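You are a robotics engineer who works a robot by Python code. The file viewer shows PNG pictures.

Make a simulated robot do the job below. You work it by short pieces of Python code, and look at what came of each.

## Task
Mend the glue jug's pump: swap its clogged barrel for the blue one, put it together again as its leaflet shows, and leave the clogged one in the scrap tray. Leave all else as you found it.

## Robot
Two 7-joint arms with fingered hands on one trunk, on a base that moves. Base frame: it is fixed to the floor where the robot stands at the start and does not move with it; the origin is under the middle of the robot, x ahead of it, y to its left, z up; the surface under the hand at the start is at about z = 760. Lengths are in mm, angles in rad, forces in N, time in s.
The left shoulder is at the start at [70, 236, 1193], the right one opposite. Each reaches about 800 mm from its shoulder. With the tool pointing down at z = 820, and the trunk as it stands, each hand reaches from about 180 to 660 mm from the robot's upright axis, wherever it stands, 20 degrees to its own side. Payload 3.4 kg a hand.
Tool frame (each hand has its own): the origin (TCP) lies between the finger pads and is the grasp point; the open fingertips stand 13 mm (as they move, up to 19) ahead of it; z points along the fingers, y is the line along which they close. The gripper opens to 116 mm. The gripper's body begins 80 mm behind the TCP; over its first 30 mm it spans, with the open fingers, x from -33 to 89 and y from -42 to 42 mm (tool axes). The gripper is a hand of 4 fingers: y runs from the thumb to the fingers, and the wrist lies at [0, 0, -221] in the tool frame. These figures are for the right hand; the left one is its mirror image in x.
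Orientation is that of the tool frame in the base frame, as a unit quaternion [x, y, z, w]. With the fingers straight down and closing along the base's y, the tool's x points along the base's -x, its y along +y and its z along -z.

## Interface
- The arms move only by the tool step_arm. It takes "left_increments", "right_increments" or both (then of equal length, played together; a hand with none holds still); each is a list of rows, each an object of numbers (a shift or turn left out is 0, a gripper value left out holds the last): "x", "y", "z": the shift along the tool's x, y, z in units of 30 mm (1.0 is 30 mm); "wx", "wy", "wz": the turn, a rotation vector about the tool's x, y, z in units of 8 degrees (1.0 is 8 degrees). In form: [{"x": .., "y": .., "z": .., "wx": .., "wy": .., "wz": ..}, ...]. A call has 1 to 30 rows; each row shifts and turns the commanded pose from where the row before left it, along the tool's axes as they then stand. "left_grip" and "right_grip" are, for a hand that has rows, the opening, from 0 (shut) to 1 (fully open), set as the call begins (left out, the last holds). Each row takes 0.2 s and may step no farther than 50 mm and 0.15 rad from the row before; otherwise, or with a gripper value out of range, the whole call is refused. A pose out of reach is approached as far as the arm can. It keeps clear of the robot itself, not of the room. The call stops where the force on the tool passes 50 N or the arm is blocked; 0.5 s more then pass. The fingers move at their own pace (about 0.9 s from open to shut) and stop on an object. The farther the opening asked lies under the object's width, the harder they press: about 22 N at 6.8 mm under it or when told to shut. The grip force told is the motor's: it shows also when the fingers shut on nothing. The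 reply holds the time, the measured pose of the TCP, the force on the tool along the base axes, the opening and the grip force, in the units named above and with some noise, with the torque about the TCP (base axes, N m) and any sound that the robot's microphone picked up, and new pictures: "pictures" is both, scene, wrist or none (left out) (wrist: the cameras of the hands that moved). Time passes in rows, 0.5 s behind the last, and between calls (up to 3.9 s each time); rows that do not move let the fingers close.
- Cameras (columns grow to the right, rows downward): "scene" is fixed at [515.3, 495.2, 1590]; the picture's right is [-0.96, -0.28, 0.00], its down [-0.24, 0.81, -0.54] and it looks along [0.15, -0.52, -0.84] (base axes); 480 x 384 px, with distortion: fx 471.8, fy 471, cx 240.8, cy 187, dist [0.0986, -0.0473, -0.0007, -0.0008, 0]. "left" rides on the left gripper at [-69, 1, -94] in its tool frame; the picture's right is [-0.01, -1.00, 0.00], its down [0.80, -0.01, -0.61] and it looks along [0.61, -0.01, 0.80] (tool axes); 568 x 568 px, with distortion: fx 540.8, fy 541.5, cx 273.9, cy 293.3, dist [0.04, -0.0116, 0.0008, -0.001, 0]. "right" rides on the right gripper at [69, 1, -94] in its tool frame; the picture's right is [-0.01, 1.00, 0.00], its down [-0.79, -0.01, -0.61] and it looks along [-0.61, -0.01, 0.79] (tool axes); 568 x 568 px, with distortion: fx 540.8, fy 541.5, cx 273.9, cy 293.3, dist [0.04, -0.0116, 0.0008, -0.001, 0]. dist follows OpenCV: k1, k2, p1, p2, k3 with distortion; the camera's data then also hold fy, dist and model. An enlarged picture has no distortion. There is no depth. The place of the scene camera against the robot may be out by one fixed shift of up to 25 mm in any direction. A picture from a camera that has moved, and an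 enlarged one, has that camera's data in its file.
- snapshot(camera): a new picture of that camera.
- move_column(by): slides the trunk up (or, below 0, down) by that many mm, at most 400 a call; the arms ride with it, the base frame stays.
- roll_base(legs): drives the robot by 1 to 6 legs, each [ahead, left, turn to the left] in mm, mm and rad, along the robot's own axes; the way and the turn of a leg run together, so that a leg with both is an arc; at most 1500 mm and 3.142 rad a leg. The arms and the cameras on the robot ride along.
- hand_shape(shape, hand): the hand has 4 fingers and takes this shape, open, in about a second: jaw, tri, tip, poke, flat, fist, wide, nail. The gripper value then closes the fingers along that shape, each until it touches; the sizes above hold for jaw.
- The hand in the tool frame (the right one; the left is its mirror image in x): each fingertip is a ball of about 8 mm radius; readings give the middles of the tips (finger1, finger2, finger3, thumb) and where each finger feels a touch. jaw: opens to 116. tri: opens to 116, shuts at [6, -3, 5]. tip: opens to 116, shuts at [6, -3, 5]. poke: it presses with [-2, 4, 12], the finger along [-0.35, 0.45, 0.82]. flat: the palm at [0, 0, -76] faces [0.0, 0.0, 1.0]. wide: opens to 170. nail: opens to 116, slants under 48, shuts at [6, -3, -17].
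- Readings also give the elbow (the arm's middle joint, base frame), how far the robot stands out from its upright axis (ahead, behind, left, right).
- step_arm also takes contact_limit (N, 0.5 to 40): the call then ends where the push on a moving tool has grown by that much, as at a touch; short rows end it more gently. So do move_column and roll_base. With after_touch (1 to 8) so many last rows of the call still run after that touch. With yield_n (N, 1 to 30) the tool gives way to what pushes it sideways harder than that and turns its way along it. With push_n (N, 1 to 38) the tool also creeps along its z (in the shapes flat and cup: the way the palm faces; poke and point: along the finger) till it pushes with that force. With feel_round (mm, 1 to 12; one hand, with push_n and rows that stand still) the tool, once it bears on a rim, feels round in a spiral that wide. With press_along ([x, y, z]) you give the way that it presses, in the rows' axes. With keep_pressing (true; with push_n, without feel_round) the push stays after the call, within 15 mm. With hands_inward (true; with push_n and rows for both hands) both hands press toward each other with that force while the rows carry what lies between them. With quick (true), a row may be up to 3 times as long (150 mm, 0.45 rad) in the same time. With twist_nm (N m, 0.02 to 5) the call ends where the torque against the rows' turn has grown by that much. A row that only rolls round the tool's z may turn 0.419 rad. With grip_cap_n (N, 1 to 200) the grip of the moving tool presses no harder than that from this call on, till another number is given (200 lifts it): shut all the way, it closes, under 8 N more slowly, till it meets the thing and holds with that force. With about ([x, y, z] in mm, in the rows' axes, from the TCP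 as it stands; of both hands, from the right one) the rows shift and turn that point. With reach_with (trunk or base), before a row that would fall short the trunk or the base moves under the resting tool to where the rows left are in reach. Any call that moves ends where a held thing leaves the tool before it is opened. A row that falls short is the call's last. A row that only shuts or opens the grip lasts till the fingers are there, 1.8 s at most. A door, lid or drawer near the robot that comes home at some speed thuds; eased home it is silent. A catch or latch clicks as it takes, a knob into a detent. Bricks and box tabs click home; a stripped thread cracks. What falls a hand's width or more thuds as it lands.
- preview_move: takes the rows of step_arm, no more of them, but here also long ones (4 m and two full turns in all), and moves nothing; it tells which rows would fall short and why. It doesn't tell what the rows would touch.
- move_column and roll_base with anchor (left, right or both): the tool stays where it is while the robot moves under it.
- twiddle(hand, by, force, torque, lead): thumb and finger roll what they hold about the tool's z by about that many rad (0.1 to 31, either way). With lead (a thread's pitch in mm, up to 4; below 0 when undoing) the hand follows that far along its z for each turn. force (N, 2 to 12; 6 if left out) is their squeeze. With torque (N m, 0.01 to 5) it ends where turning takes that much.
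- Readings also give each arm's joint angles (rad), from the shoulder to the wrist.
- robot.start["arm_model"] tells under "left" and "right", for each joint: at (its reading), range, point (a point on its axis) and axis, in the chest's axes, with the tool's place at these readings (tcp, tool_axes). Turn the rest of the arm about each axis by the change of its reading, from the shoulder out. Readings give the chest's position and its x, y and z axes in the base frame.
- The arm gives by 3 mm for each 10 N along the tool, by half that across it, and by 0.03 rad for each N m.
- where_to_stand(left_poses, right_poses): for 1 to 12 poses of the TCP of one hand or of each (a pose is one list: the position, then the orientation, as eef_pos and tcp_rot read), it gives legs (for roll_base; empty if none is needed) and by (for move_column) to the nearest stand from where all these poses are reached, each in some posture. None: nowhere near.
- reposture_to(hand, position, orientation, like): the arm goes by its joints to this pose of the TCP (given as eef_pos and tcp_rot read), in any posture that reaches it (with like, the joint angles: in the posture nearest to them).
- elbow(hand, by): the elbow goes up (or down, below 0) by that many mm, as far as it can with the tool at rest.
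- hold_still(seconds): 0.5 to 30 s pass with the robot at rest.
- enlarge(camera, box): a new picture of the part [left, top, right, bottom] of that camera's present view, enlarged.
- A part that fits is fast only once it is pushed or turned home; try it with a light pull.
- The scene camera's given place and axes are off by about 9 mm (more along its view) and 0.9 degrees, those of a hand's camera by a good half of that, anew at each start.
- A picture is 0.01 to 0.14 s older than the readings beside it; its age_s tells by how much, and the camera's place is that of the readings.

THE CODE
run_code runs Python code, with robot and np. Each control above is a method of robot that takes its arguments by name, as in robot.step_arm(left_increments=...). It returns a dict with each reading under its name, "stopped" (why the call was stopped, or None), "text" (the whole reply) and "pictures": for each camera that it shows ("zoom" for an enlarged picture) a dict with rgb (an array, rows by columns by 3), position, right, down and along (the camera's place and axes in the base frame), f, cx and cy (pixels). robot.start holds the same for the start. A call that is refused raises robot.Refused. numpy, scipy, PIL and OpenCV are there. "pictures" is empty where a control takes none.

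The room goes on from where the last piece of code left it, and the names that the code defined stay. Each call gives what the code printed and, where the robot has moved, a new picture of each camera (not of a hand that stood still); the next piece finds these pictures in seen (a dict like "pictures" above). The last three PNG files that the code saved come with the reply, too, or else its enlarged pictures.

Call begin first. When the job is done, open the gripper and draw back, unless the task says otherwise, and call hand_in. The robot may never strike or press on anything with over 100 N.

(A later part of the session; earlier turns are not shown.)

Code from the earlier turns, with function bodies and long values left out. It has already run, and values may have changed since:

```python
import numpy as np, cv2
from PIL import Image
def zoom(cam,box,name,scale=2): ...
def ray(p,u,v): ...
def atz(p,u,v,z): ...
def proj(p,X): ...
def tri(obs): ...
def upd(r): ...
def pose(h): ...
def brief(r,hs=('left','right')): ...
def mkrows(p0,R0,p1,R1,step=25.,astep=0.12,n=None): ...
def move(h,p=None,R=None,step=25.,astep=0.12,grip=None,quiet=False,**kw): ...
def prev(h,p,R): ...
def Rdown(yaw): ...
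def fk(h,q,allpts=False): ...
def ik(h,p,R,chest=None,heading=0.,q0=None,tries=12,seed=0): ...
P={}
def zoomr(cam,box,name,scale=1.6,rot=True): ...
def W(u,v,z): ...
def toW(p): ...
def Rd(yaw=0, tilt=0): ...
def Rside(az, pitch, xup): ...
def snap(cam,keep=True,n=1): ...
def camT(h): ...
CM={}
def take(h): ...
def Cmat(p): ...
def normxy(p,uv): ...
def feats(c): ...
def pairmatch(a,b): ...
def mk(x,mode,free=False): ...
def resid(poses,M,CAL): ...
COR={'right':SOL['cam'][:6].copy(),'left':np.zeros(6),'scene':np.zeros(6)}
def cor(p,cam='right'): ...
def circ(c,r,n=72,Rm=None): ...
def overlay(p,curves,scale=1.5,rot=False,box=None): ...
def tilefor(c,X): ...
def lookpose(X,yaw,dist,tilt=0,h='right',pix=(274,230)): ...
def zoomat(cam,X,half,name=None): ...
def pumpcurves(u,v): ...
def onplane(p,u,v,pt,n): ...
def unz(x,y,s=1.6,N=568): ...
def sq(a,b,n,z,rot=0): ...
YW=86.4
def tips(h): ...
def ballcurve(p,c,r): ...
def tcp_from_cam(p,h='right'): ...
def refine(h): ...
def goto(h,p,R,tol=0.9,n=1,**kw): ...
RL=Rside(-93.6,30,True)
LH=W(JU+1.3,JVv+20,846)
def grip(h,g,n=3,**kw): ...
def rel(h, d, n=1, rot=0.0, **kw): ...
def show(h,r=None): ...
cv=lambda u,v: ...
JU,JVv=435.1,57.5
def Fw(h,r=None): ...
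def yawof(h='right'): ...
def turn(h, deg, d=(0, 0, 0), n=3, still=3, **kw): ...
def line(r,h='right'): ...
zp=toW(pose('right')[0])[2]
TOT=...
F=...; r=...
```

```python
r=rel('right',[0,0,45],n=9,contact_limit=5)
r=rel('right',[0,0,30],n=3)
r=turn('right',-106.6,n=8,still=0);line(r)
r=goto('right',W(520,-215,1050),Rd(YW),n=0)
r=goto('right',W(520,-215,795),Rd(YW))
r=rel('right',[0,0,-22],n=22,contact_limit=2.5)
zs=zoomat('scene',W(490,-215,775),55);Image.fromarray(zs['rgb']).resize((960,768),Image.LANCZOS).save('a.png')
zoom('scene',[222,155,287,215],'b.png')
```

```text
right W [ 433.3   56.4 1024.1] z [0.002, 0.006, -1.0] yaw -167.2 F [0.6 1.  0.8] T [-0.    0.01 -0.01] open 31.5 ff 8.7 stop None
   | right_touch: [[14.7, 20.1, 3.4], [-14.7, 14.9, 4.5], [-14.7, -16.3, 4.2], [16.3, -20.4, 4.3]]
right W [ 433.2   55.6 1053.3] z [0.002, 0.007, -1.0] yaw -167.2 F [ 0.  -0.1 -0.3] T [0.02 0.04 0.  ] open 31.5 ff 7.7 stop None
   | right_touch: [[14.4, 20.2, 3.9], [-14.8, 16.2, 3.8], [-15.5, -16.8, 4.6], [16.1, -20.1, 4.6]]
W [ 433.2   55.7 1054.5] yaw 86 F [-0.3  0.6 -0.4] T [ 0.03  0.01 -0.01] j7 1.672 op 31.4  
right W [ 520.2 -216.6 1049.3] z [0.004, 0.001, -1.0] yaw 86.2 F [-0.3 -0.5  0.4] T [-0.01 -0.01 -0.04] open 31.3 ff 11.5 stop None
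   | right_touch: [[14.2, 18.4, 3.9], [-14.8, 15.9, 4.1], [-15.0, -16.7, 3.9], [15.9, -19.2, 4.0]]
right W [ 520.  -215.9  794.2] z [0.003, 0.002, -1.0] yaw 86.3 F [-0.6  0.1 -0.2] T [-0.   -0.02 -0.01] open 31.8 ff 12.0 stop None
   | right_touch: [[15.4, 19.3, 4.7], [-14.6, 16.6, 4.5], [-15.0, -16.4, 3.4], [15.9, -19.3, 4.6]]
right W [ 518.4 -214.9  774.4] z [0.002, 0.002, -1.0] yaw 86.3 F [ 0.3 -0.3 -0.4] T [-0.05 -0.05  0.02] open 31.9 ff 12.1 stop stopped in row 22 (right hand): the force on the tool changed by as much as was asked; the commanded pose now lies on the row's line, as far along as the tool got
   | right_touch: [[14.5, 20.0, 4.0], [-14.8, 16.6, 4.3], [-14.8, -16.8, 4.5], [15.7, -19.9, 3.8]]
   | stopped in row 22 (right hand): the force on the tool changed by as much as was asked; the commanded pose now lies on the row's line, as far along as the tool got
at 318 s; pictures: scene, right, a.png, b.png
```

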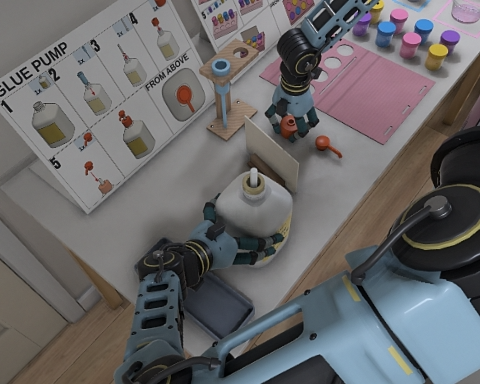

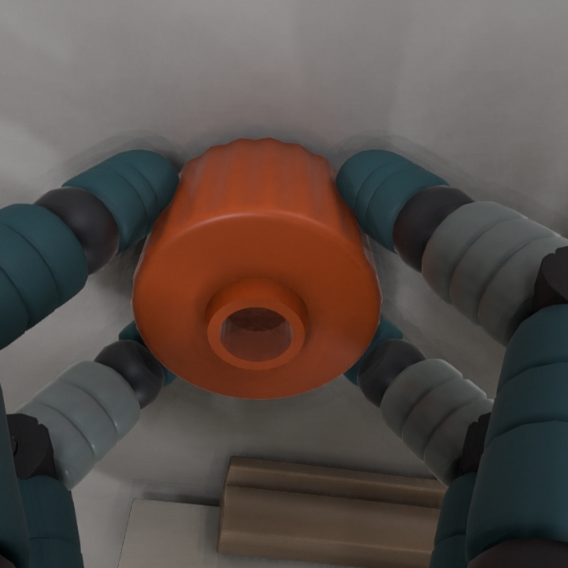

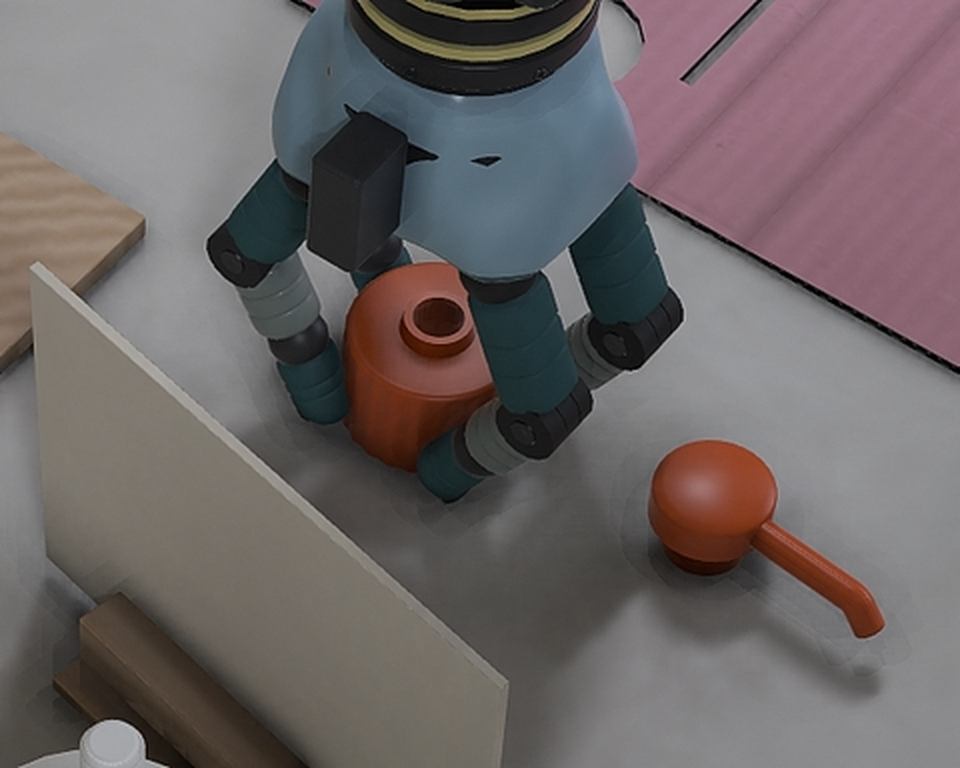

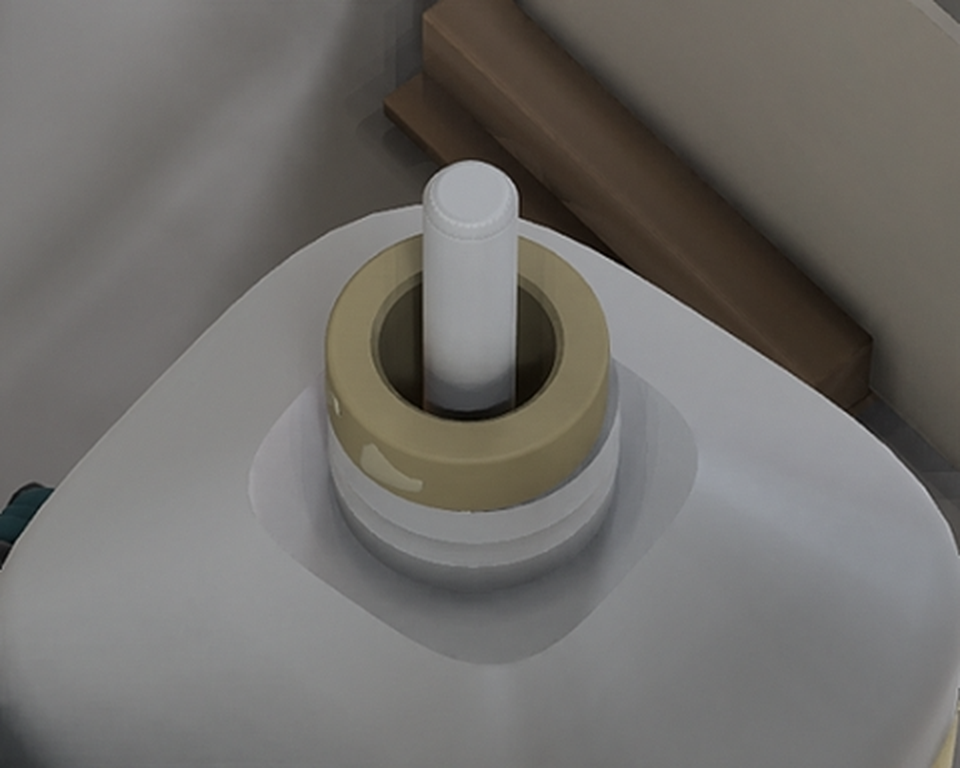

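```python
grip('right',0.0,n=2,grip_cap_n=4)
r=grip('right',0.55,n=5)
COLP=pose('right')
if 'right_touch' not in r or all(t in(None,'-') for t in r['right_touch']):
    r=rel('right',[0,0,70],n=6)
    P['coltab']=cor(snap('right',False))
else: print(r['right_touch'])
```

```text
right W [ 518.9 -214.4  773.9] z [0.003, 0.0, -1.0] yaw 86.3 F [ 0.2 -0.3  1.1] T [-0.03  0.01 -0.05] open 30.8 ff 3.8 stop None
   | right_touch: [[15.1, 20.1, 4.5], [-14.8, 16.6, 5.7], [-15.3, -17.8, 3.8], [15.2, -22.6, 7.1]]
  tips [[19.2, 23.8, 5.0], [-19.0, 20.8, 5.0], [-19.3, -21.5, 3.7], [18.7, -24.9, 5.8]]
right W [ 518.6 -214.4  773.4] z [0.004, 0.002, -1.0] yaw 86.3 F [-0.1  0.   1.2] T [0.03 0.02 0.01] open 63.5 ff 0.0 stop None
   | right_touch: [-, [-17.7, 43.6, 13.0], -, -]
  tips [[18.5, 39.8, 4.2], [-19.5, 39.9, 4.8], [-18.9, -40.2, 5.1], [19.0, -40.4, 4.0]]
[None, [-17.7, 43.6, 13.0], None, None]
at 321 s; pictures: scene, right
```

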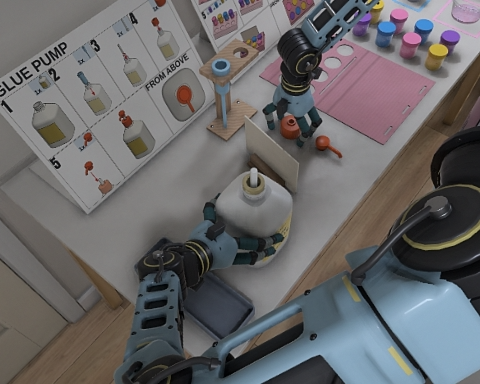

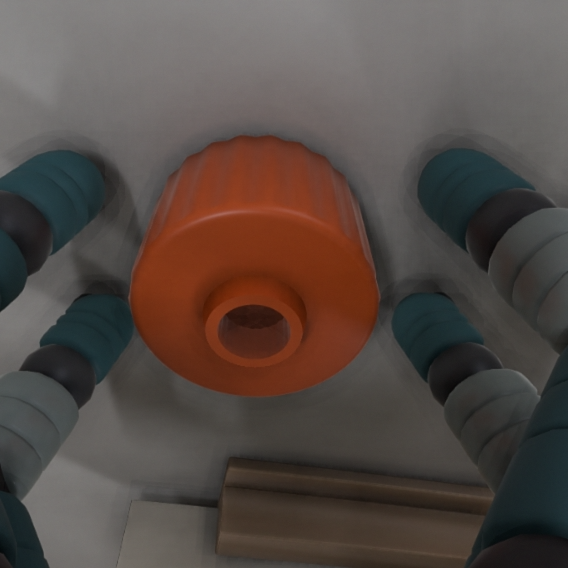

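```python
r=rel('right',[0,0,70],n=6)
P['coltab']=cor(snap('right',False))
r=goto('right',W(500,-215,1060),Rd(YW),n=0)
grip('left',0.0,n=2,grip_cap_n=4)
grip('left',1.0,n=5)
r=goto('left',LH-RL[:,2]*120,RL,n=0,step=12)
RV=Rside(-93.6,37,True)
r=goto('left',W(444,200,985),RV)
r=goto('right',W(JU,JVv,1040),Rd(YW),grip=0.42)
upd(robot.hold_still(seconds=0.5))
P['z_l3']=zoomr('left',[130,170,410,450],'a.png')
z1=zoomat('right',W(JU,JVv,965),110);P['z_r4']=z1
Image.fromarray(overlay(z1,[circ(W(434.8,56.7,958),19)],1.5)).save('b.png')
```

```text
right W [ 517.5 -215.6  844.5] z [0.006, 0.002, -1.0] yaw 86.3 F [-1.   0.5 -0.4] T [-0.03  0.01  0.02] open 63.5 ff 0.2 stop None
right W [ 502.3 -213.8 1059.7] z [0.003, -0.001, -1.0] yaw 86.3 F [ 0.5 -0.3  0.4] T [ 0.02 -0.02 -0.04] open 63.5 ff 0.0 stop None
left W [438.   81.4 848. ] z [-0.054, -0.866, -0.497] yaw 86.3 F [-0.5  1.5 -1.2] T [-0.07 -0.06  0.09] open 119.5 ff 4.9 stop None
   | left_touch: [[-16.7, 59.5, 6.3], [19.2, 58.5, -15.4], [19.7, -56.7, -14.0], [-18.4, -56.7, 6.8]]
  tips [[-19.0, 64.5, 4.9], [18.2, 71.6, 1.2], [19.7, -69.7, 2.2], [-18.7, -63.0, 6.0]]
left W [438.7  80.7 847.3] z [-0.056, -0.865, -0.499] yaw 86.6 F [-0.3  0.2 -0.5] T [-0.02  0.02 -0.04] open 167.0 ff 0.0 stop None
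  tips [[-18.9, 92.5, -11.3], [19.5, 93.8, -13.5], [18.9, -94.6, -13.9], [-19.2, -92.6, -11.7]]
left W [440.7 181.9 906.3] z [-0.055, -0.865, -0.499] yaw 86.5 F [-0.5 -1.   0.7] T [-0.04  0.02  0.  ] open 167.0 ff 0.0 stop None
left W [443.3 201.5 984.7] z [-0.058, -0.798, -0.6] yaw 86.6 F [0.3 0.4 0.7] T [0.01 0.01 0.02] open 167.0 ff 0.1 stop None
right W [ 434.1   56.4 1040.4] z [0.001, -0.001, -1.0] yaw 86.2 F [ 0.7 -0.8 -0.2] T [0.06 0.04 0.01] open 48.8 ff 0.0 stop None
at 337 s; pictures: scene, right, left, a.png, b.png
```

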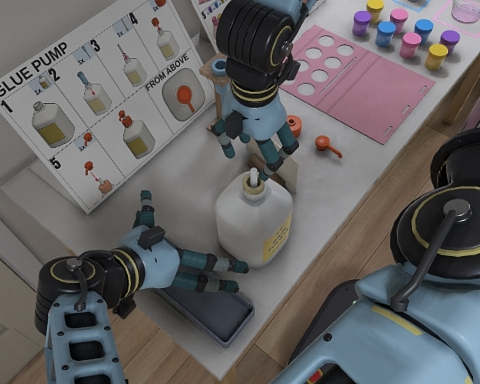

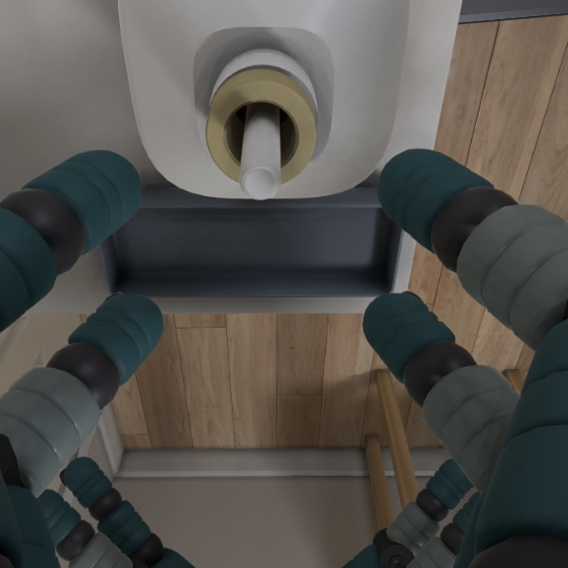

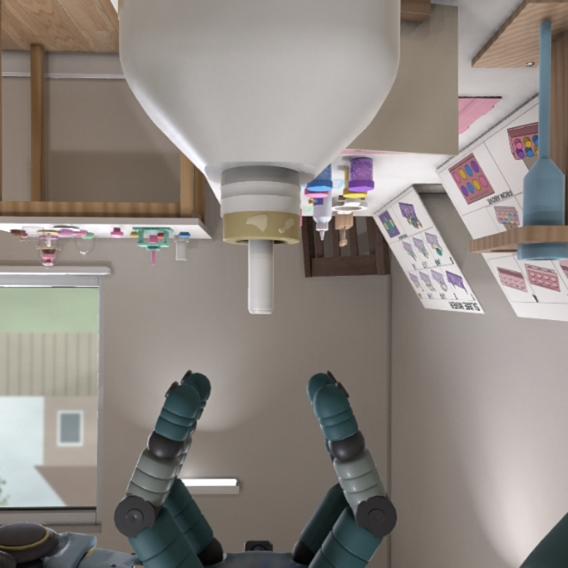

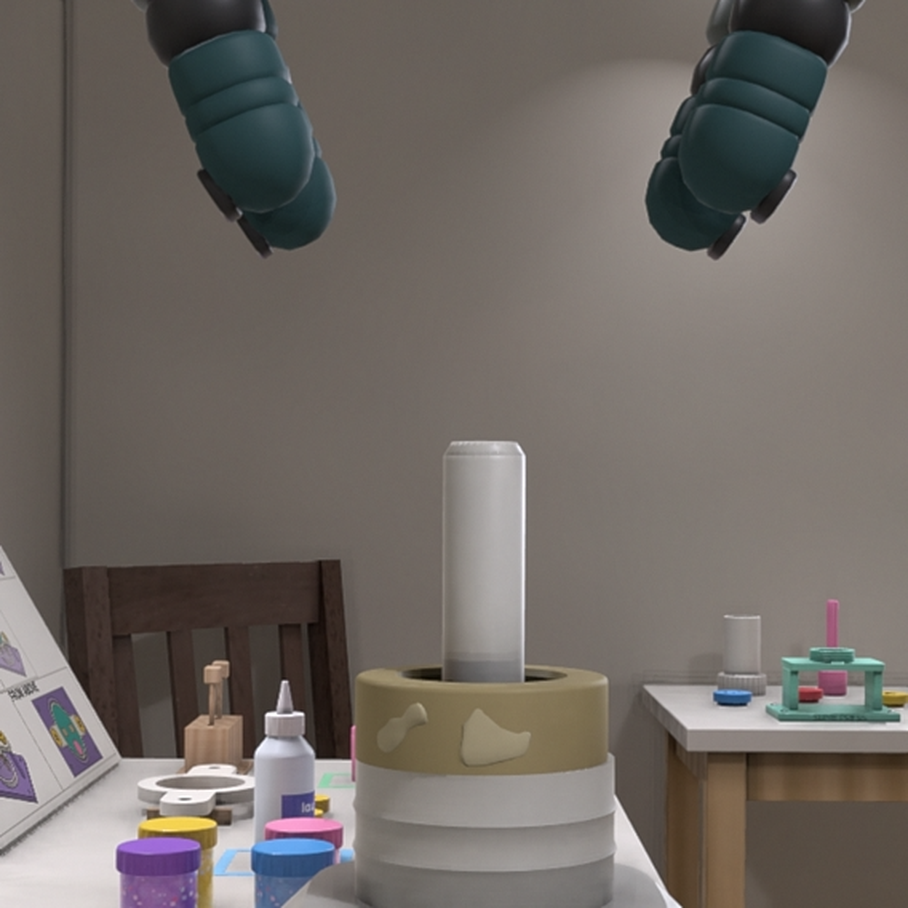

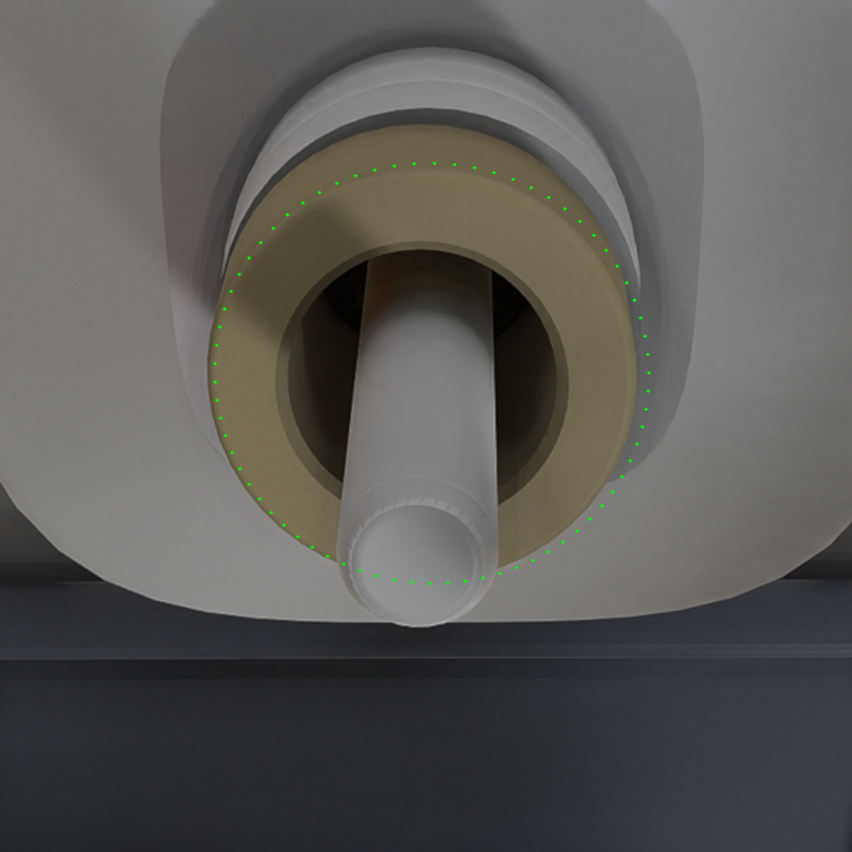

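```python
COR['right'][:3]+=CM['right'][1].T@np.array([-1.0,0,0])
JU,JVv=434.9,56.7
r=goto('right',W(435.5,56.5,960.5),Rd(YW),contact_limit=4,step=10)
zoomr('left',[150,150,370,370],'a.png')
```

```text
right W [435.7  55.4 958.4] z [0.001, 0.009, -1.0] yaw 86.2 F [ 0.1 -0.1  0.9] T [-0.01 -0.03  0.01] open 48.8 ff 0.0 stop None
at 341 s; pictures: scene, right, a.png
```

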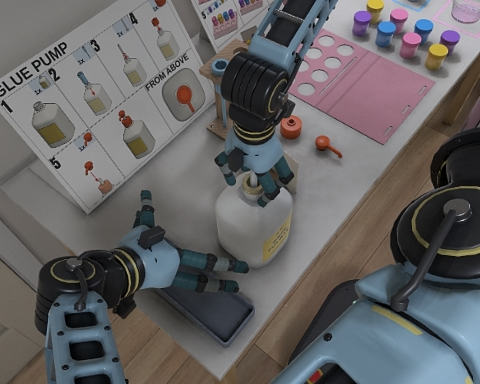

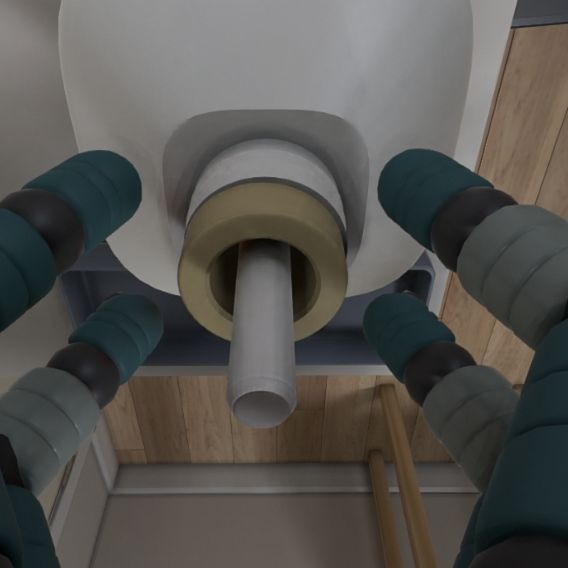

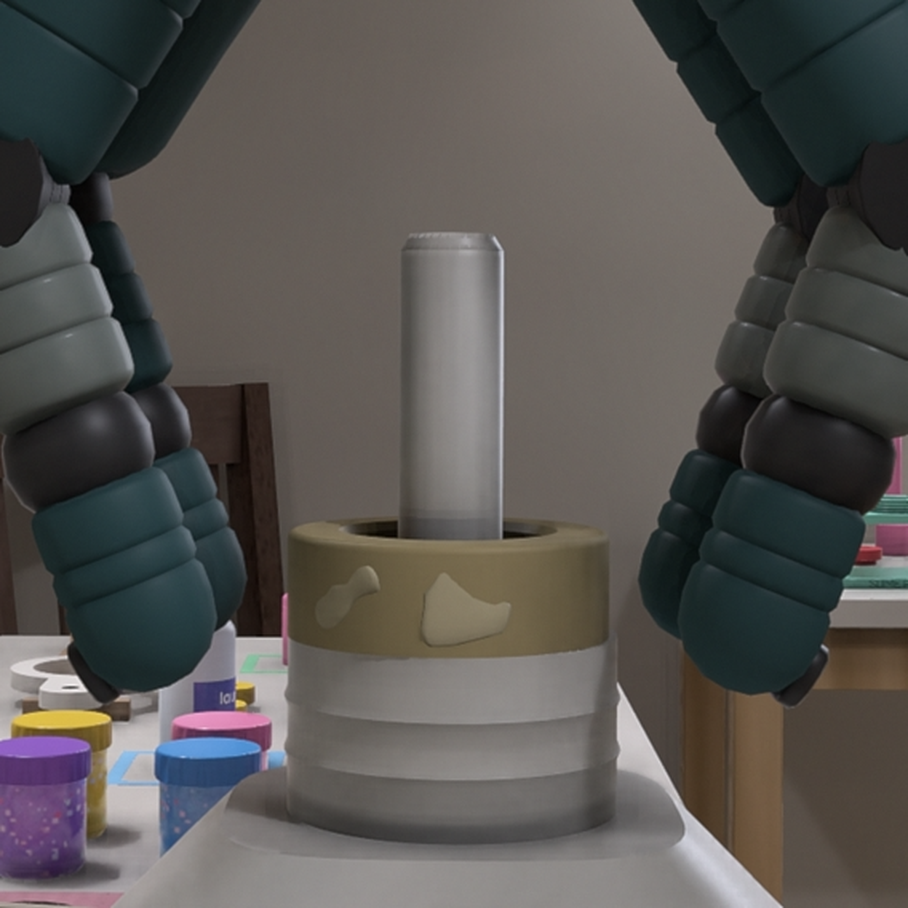

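```python
rel('right',[-0.3,0.8,2.5],n=2)
grip('right',0.0,n=9,grip_cap_n=6)
refine('right');show('right');BGR=pose('right')
zoomr('left',[150,150,370,370],'a.png')
r=turn('right',0,[0,0,8],n=6,contact_limit=4);line(r)
zoomr('left',[150,150,370,370],'b.png')
```

```text
right W [433.7  58.4 961.9] z [0.0, 0.009, -1.0] yaw 86.3 F [ 0.3  0.3 -0.1] T [-0.01 -0.01  0.  ] open 48.8 ff 0.1 stop None
right W [434.1  57.7 961.2] z [0.002, 0.009, -1.0] yaw 86.2 F [ 0.3 -0.3  0. ] T [0.02 0.02 0.01] open 15.0 ff 4.7 stop None
   | right_touch: [[14.7, 13.9, 3.7], [-14.4, 12.5, 3.7], [-12.7, -9.6, 5.2], [14.1, -9.8, 4.4]]
  tips [[19.7, 16.7, 4.0], [-19.1, 16.0, 3.7], [-19.0, -14.4, 2.9], [19.0, -14.0, 4.5]]
right W [434.1  58.2 961.8] z [0.001, 0.008, -1.0] yaw 86.3 F [ 0.3 -0.3  0. ] T [0.02 0.02 0.01] open 15.0 ff 4.7 stop None
   | right_touch: [[14.7, 13.9, 3.7], [-14.4, 12.5, 3.7], [-12.7, -9.6, 5.2], [14.1, -9.8, 4.4]]
W [435.3  57.2 970. ] yaw 86 F [ 0.4 -0.5 -0.4] T [-0.02 -0.03  0.  ] j7 1.672 op 15.0
at 347 s; pictures: scene, right, a.png, b.png
```

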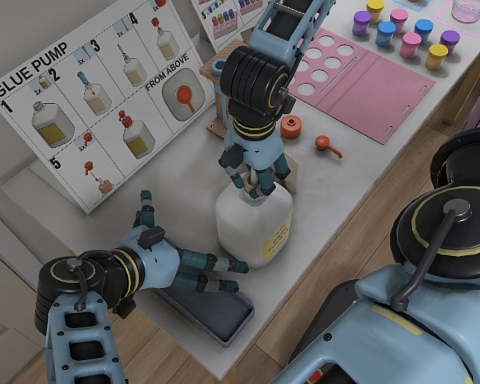

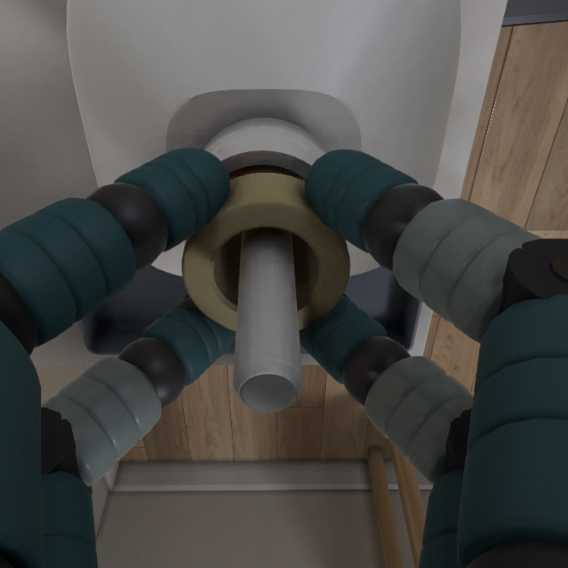

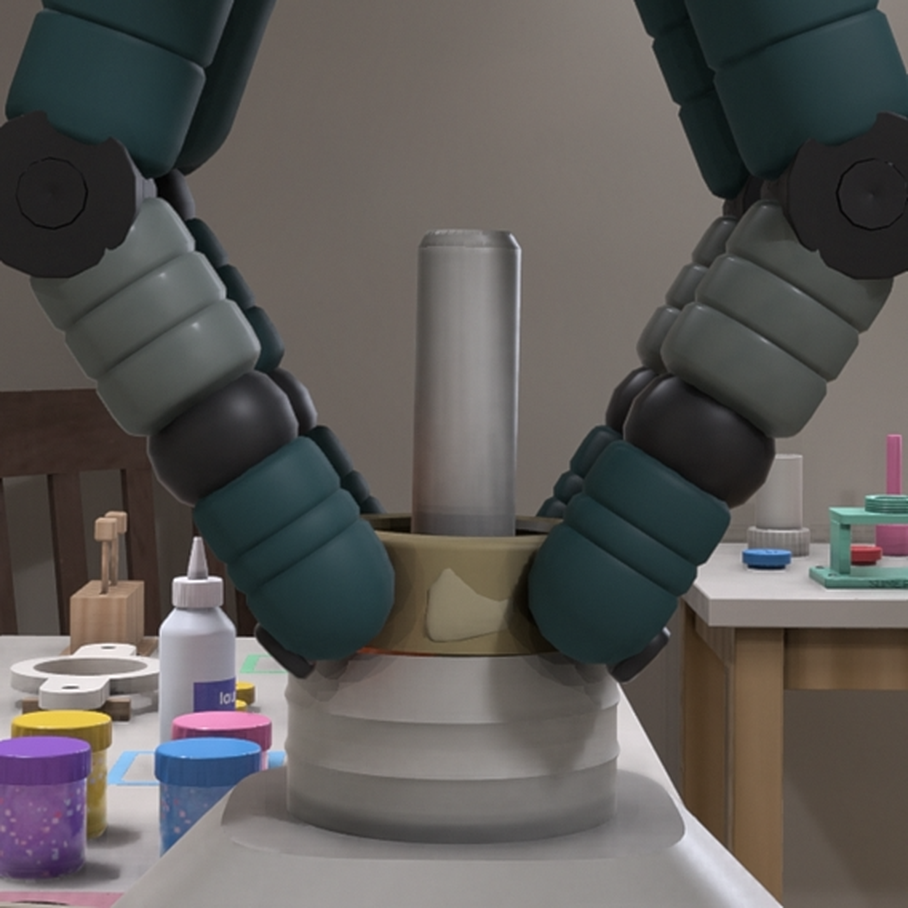

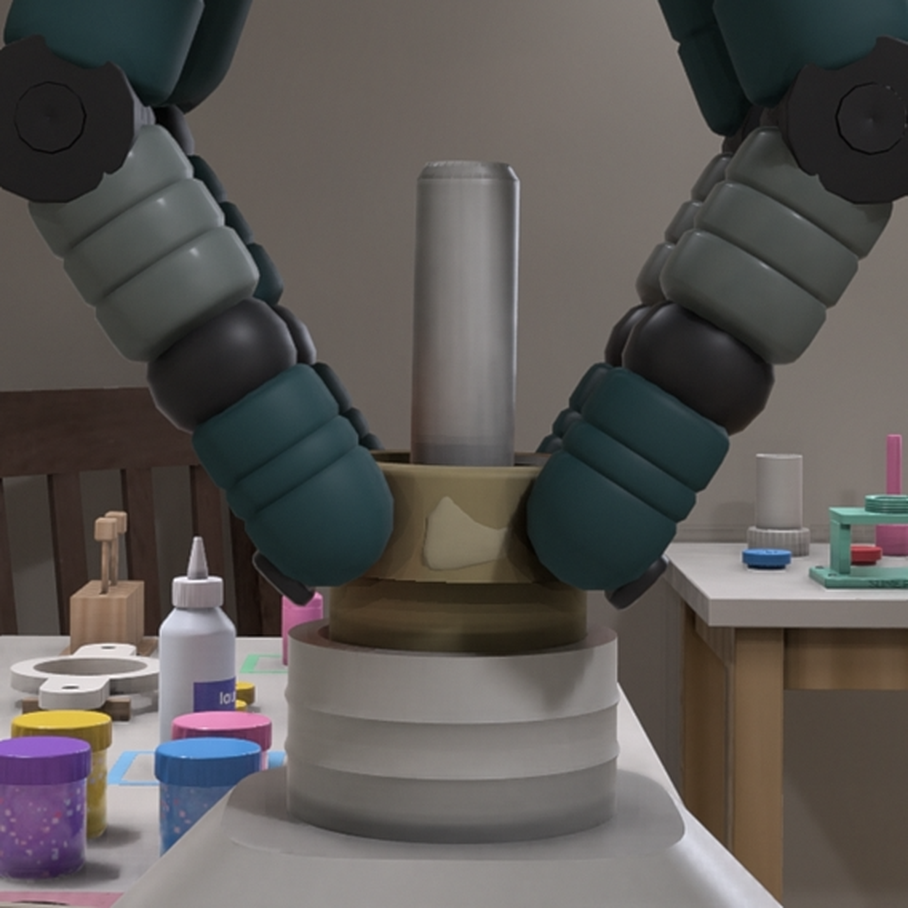

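```python
F=Fw('right')
for i in range(3):
    r=turn('right',0,[0.12*F[0],0.12*F[1],20],n=6,contact_limit=4);line(r);F=Fw('right',r)
    if r['stopped']:break
zoomr('left',[120,150,400,430],'a.png')
zoom('scene',[222,150,292,210],'b.png')
```

```text
W [436.7  57.1 990. ] yaw 86 F [-0.  -0.1 -0.9] T [-0.02 -0.04 -0.01] j7 1.672 op 14.9  
W [ 435.    56.8 1010.7] yaw 86 F [ 0.1  0.  -0.2] T [-0.01  0.02 -0.02] j7 1.663 op 14.2  
W [ 434.9   56.7 1030.8] yaw 86 F [-0.2 -0.1 -0.3] T [ 0.01 -0.01 -0.01] j7 1.663 op 14.3
at 354 s; pictures: scene, right, a.png, b.png
```

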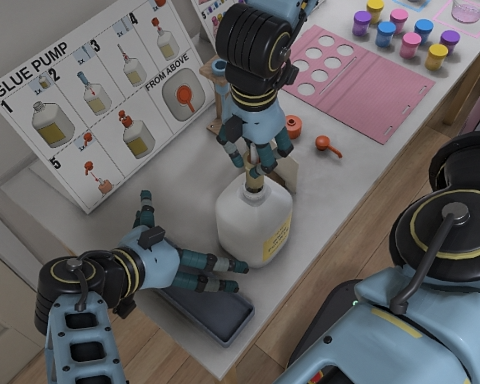

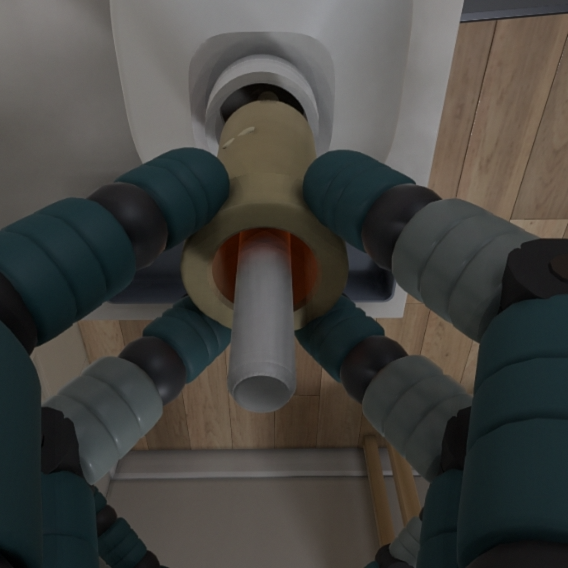

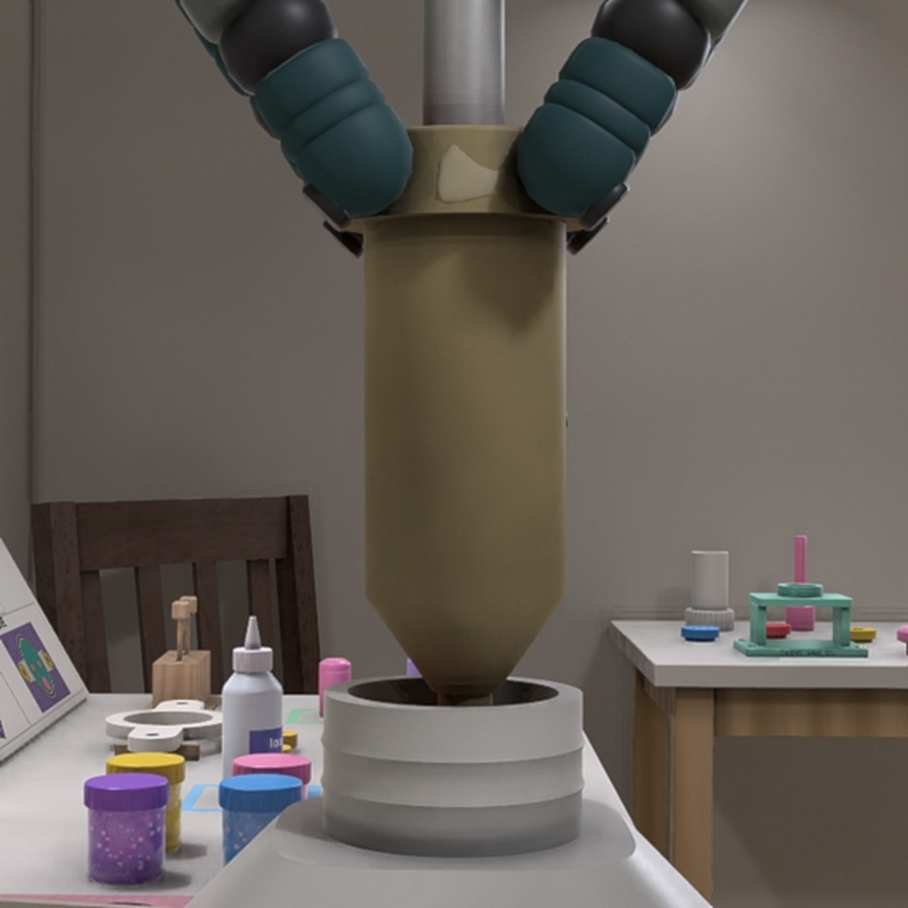

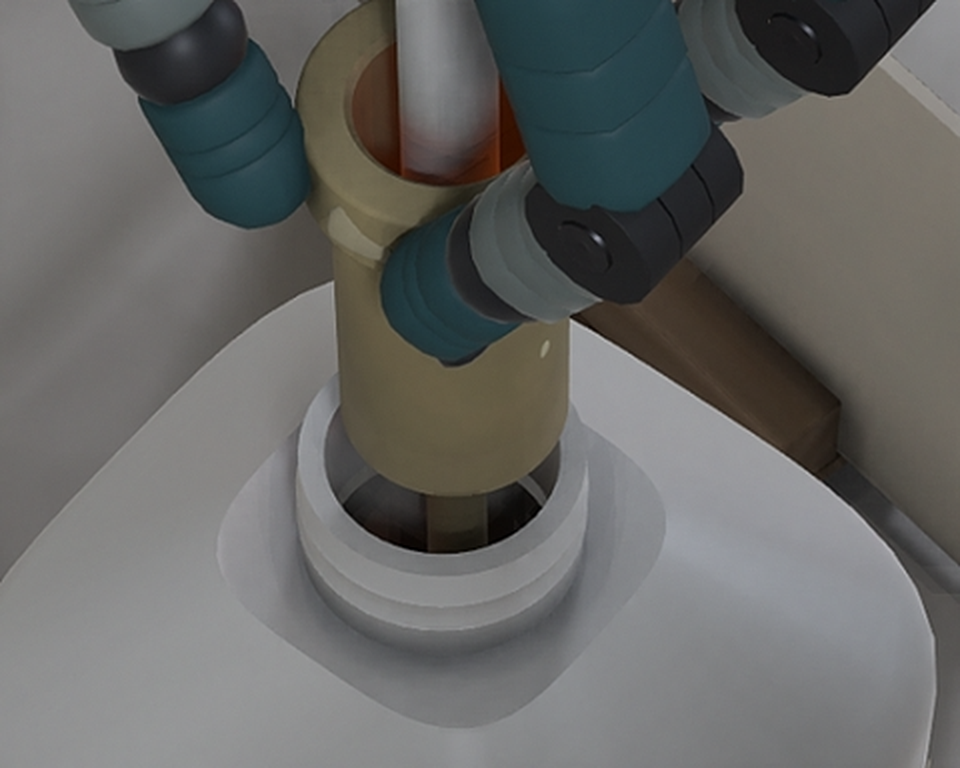

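```python
r=turn('right',0,[0.5,0,130],n=13,contact_limit=4);line(r)
zoomr('left',[120,150,400,430],'a.png')
zoom('scene',[205,100,305,200],'b.png')
```

```text
W [ 435.6   55.9 1161. ] yaw 86 F [-0.2 -0.3 -0.3] T [ 0.   -0.01 -0.01] j7 1.621 op 15.3
at 360 s; pictures: scene, right, a.png, b.png
```

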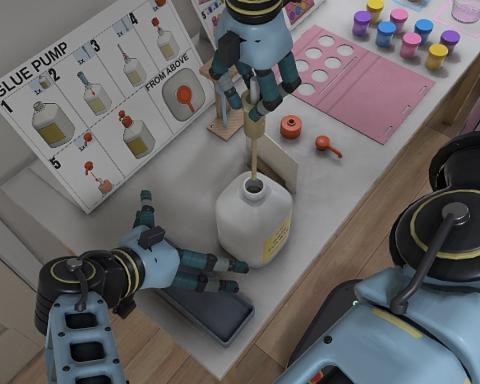

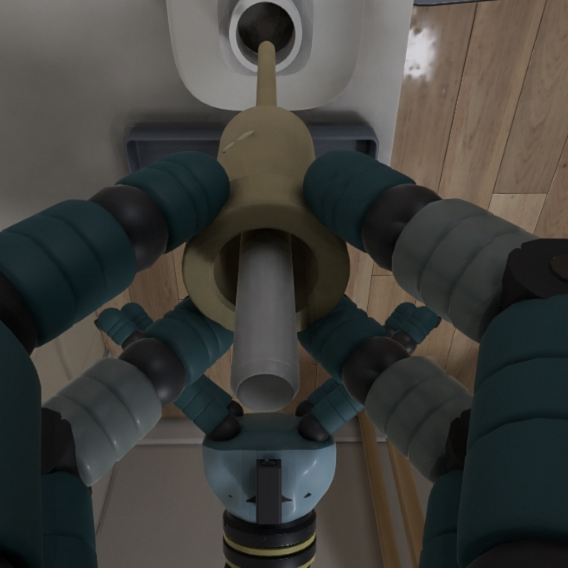

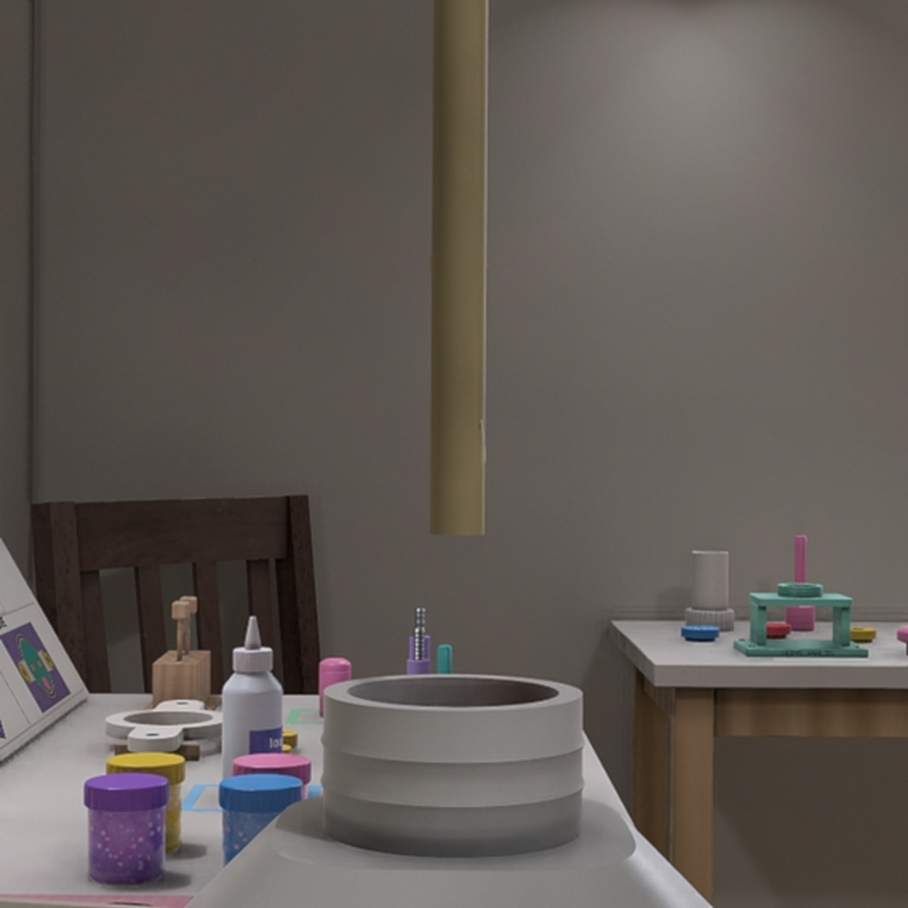

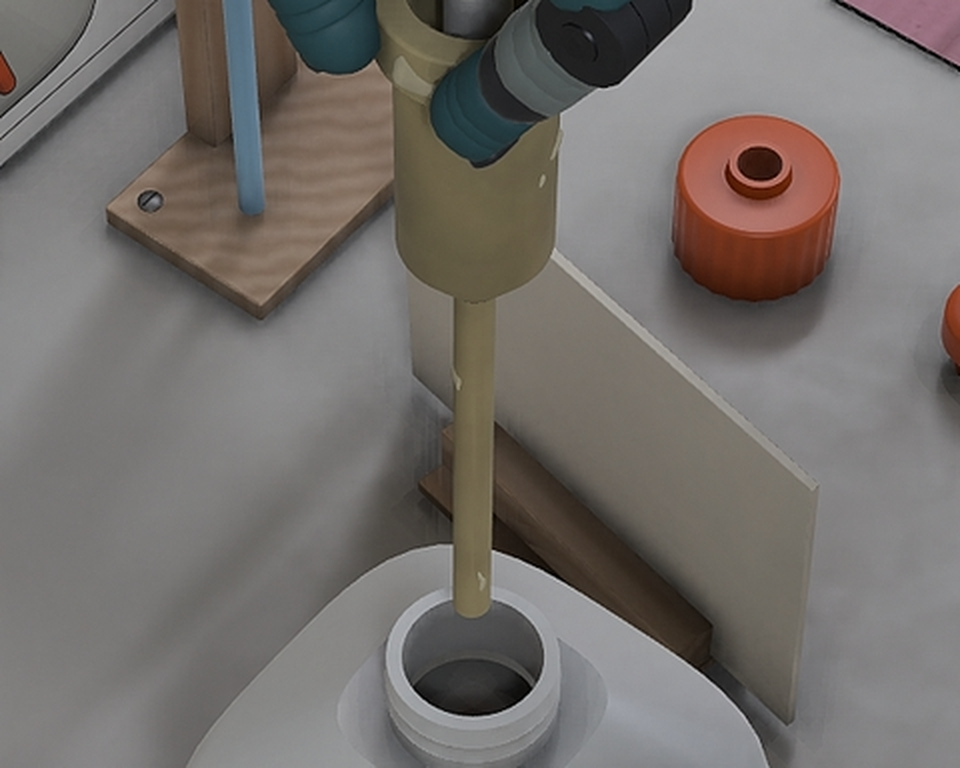

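```python
r=goto('right',W(600,-200,1168),Rd(YW),n=0,step=18)
r=goto('right',W(643,-200.8,1150),Rd(YW),step=12)
print(r['right_joint angles'])
z1=zoomat('right',W(643,-200.8,943),70)
Image.fromarray(overlay(z1,[circ(W(643,-200.8,943),16)],1.5)).save('a.png')
zoom('scene',[195,10,275,90],'b.png')
zl=zoomat('left',W(643,-170,960),60);Image.fromarray(zl['rgb'][::-1,::-1]).resize((850,850),Image.LANCZOS).save('c.png')
```

```text
right W [ 598.2 -200.4 1167.1] z [0.003, 0.003, -1.0] yaw 86.4 F [0.7 0.2 0.1] T [-0.03  0.01  0.01] open 14.9 ff 4.4 stop None
   | right_touch: [[15.3, 12.7, 4.2], [-14.0, 11.8, 4.1], [-14.7, -10.5, 3.8], [14.1, -9.3, 3.8]]
right W [ 644.4 -201.5 1150. ] z [0.003, -0.006, -1.0] yaw 86.3 F [-0.1 -0.6 -0.4] T [ 0.02 -0.02 -0.01] open 14.9 ff 4.5 stop None
   | right_touch: [[14.5, 11.4, 3.7], [-13.6, 10.9, 4.4], [-15.0, -10.1, 4.2], [14.6, -9.8, 5.4]]
[1.782, 0.506, -1.669, 1.201, -1.407, 1.641, 0.756]
at 367 s; pictures: scene, right, a.png, b.png, c.png
```

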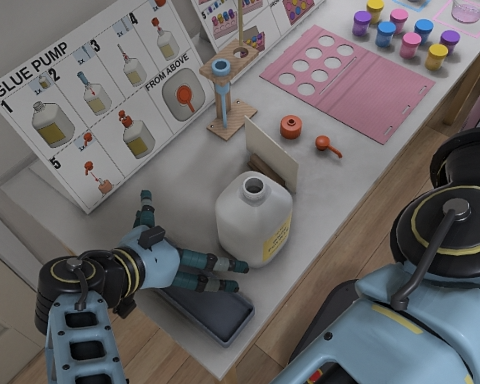

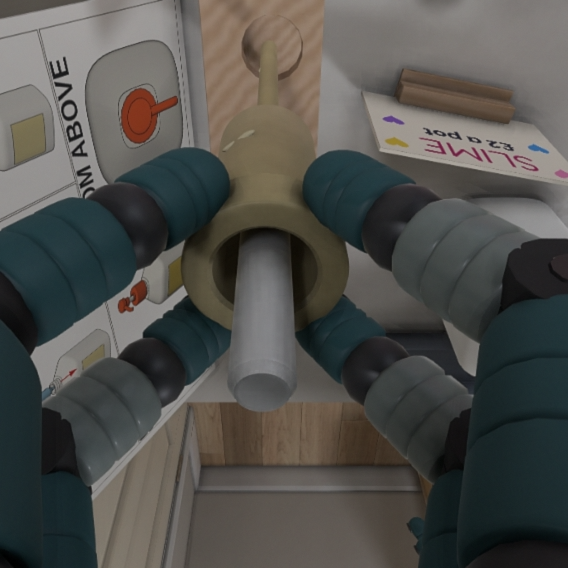

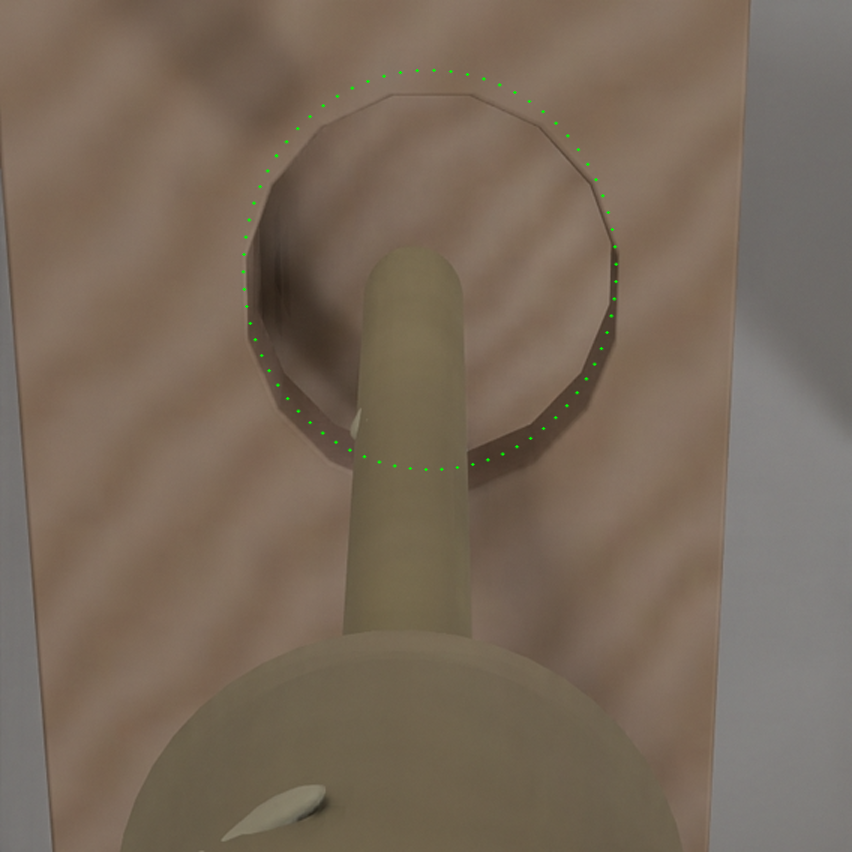

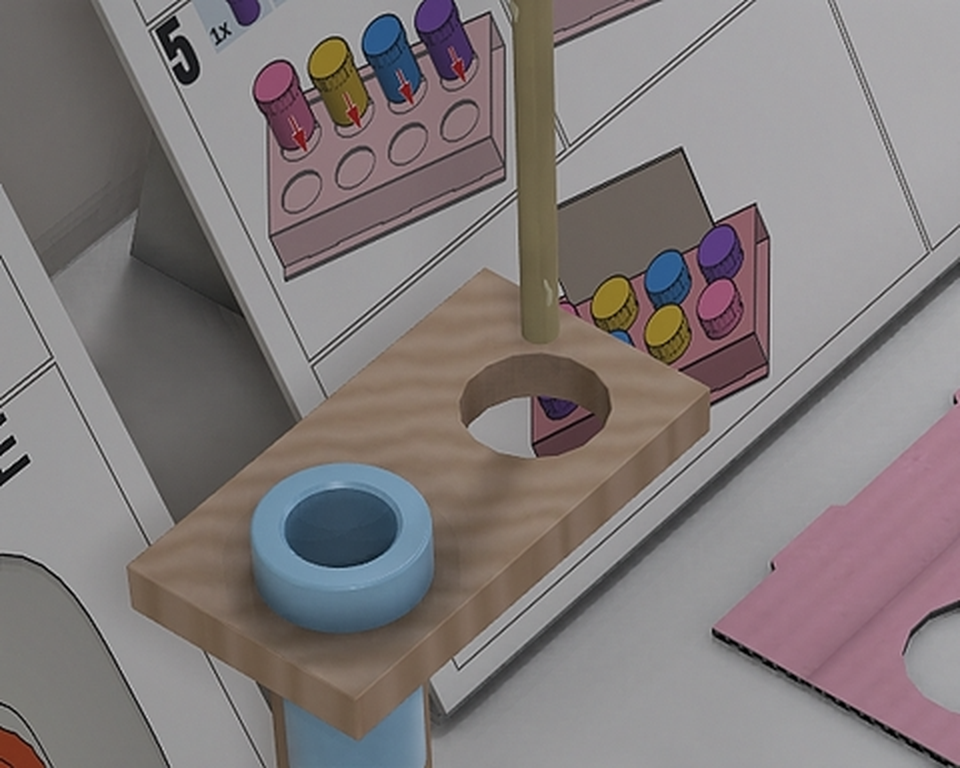

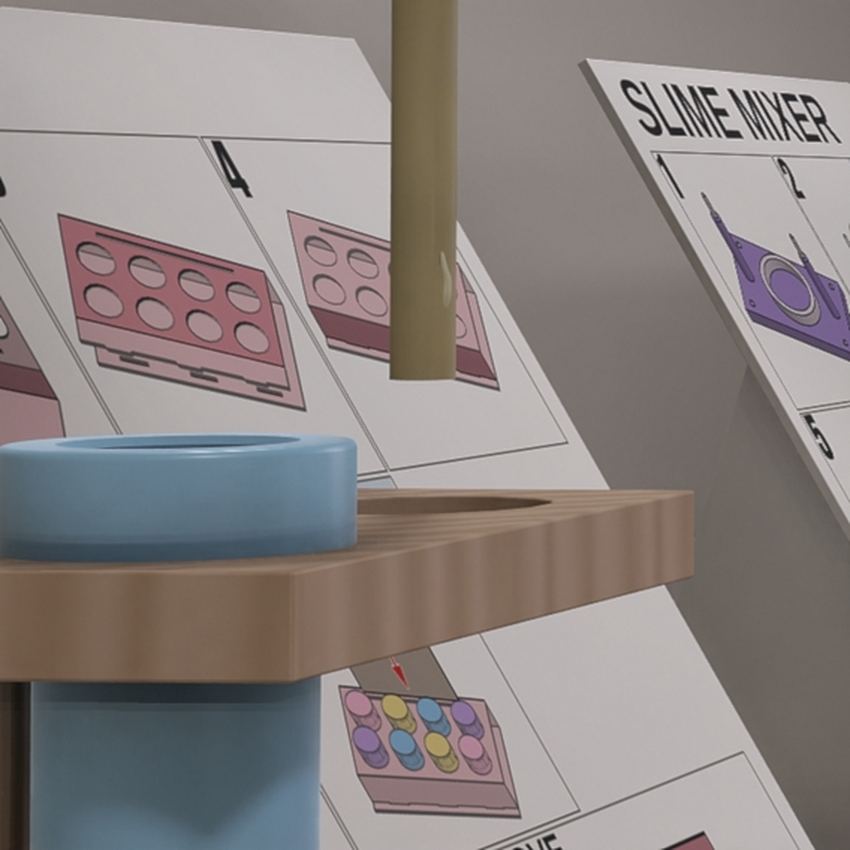

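```python
HOLE=np.array([643,-199.5,945.5])
r=goto('right',W(643,-199.5,1130),Rd(YW),contact_limit=3,step=10)
r=goto('right',W(643,-199.5,1022),Rd(YW),contact_limit=3,step=10)
z1=zoomat('right',W(*HOLE),110)
Image.fromarray(overlay(z1,[circ(W(*HOLE),16)],1.5)).save('a.png')
zoom('scene',[195,10,275,90],'b.png')
```

```text
right W [ 643.7 -199.2 1131.2] z [0.006, -0.002, -1.0] yaw 86.4 F [-0.7  0.6 -0.2] T [-0.02 -0.03 -0.01] open 15.0 ff 3.7 stop None
   | right_touch: [[15.0, 11.9, 4.3], [-14.1, 11.3, 4.7], [-14.3, -10.1, 3.6], [15.6, -10.0, 4.8]]
right W [ 642.3 -200.6 1021.6] z [0.003, -0.003, -1.0] yaw 86.4 F [ 0.3  0.2 -1.2] T [0.01 0.01 0.  ] open 14.6 ff 4.3 stop None
   | right_touch: [[13.8, 11.1, 3.6], [-13.8, 12.3, 5.2], [-15.4, -10.2, 4.1], [13.5, -10.3, 5.6]]
at 375 s; pictures: scene, right, a.png, b.png
```

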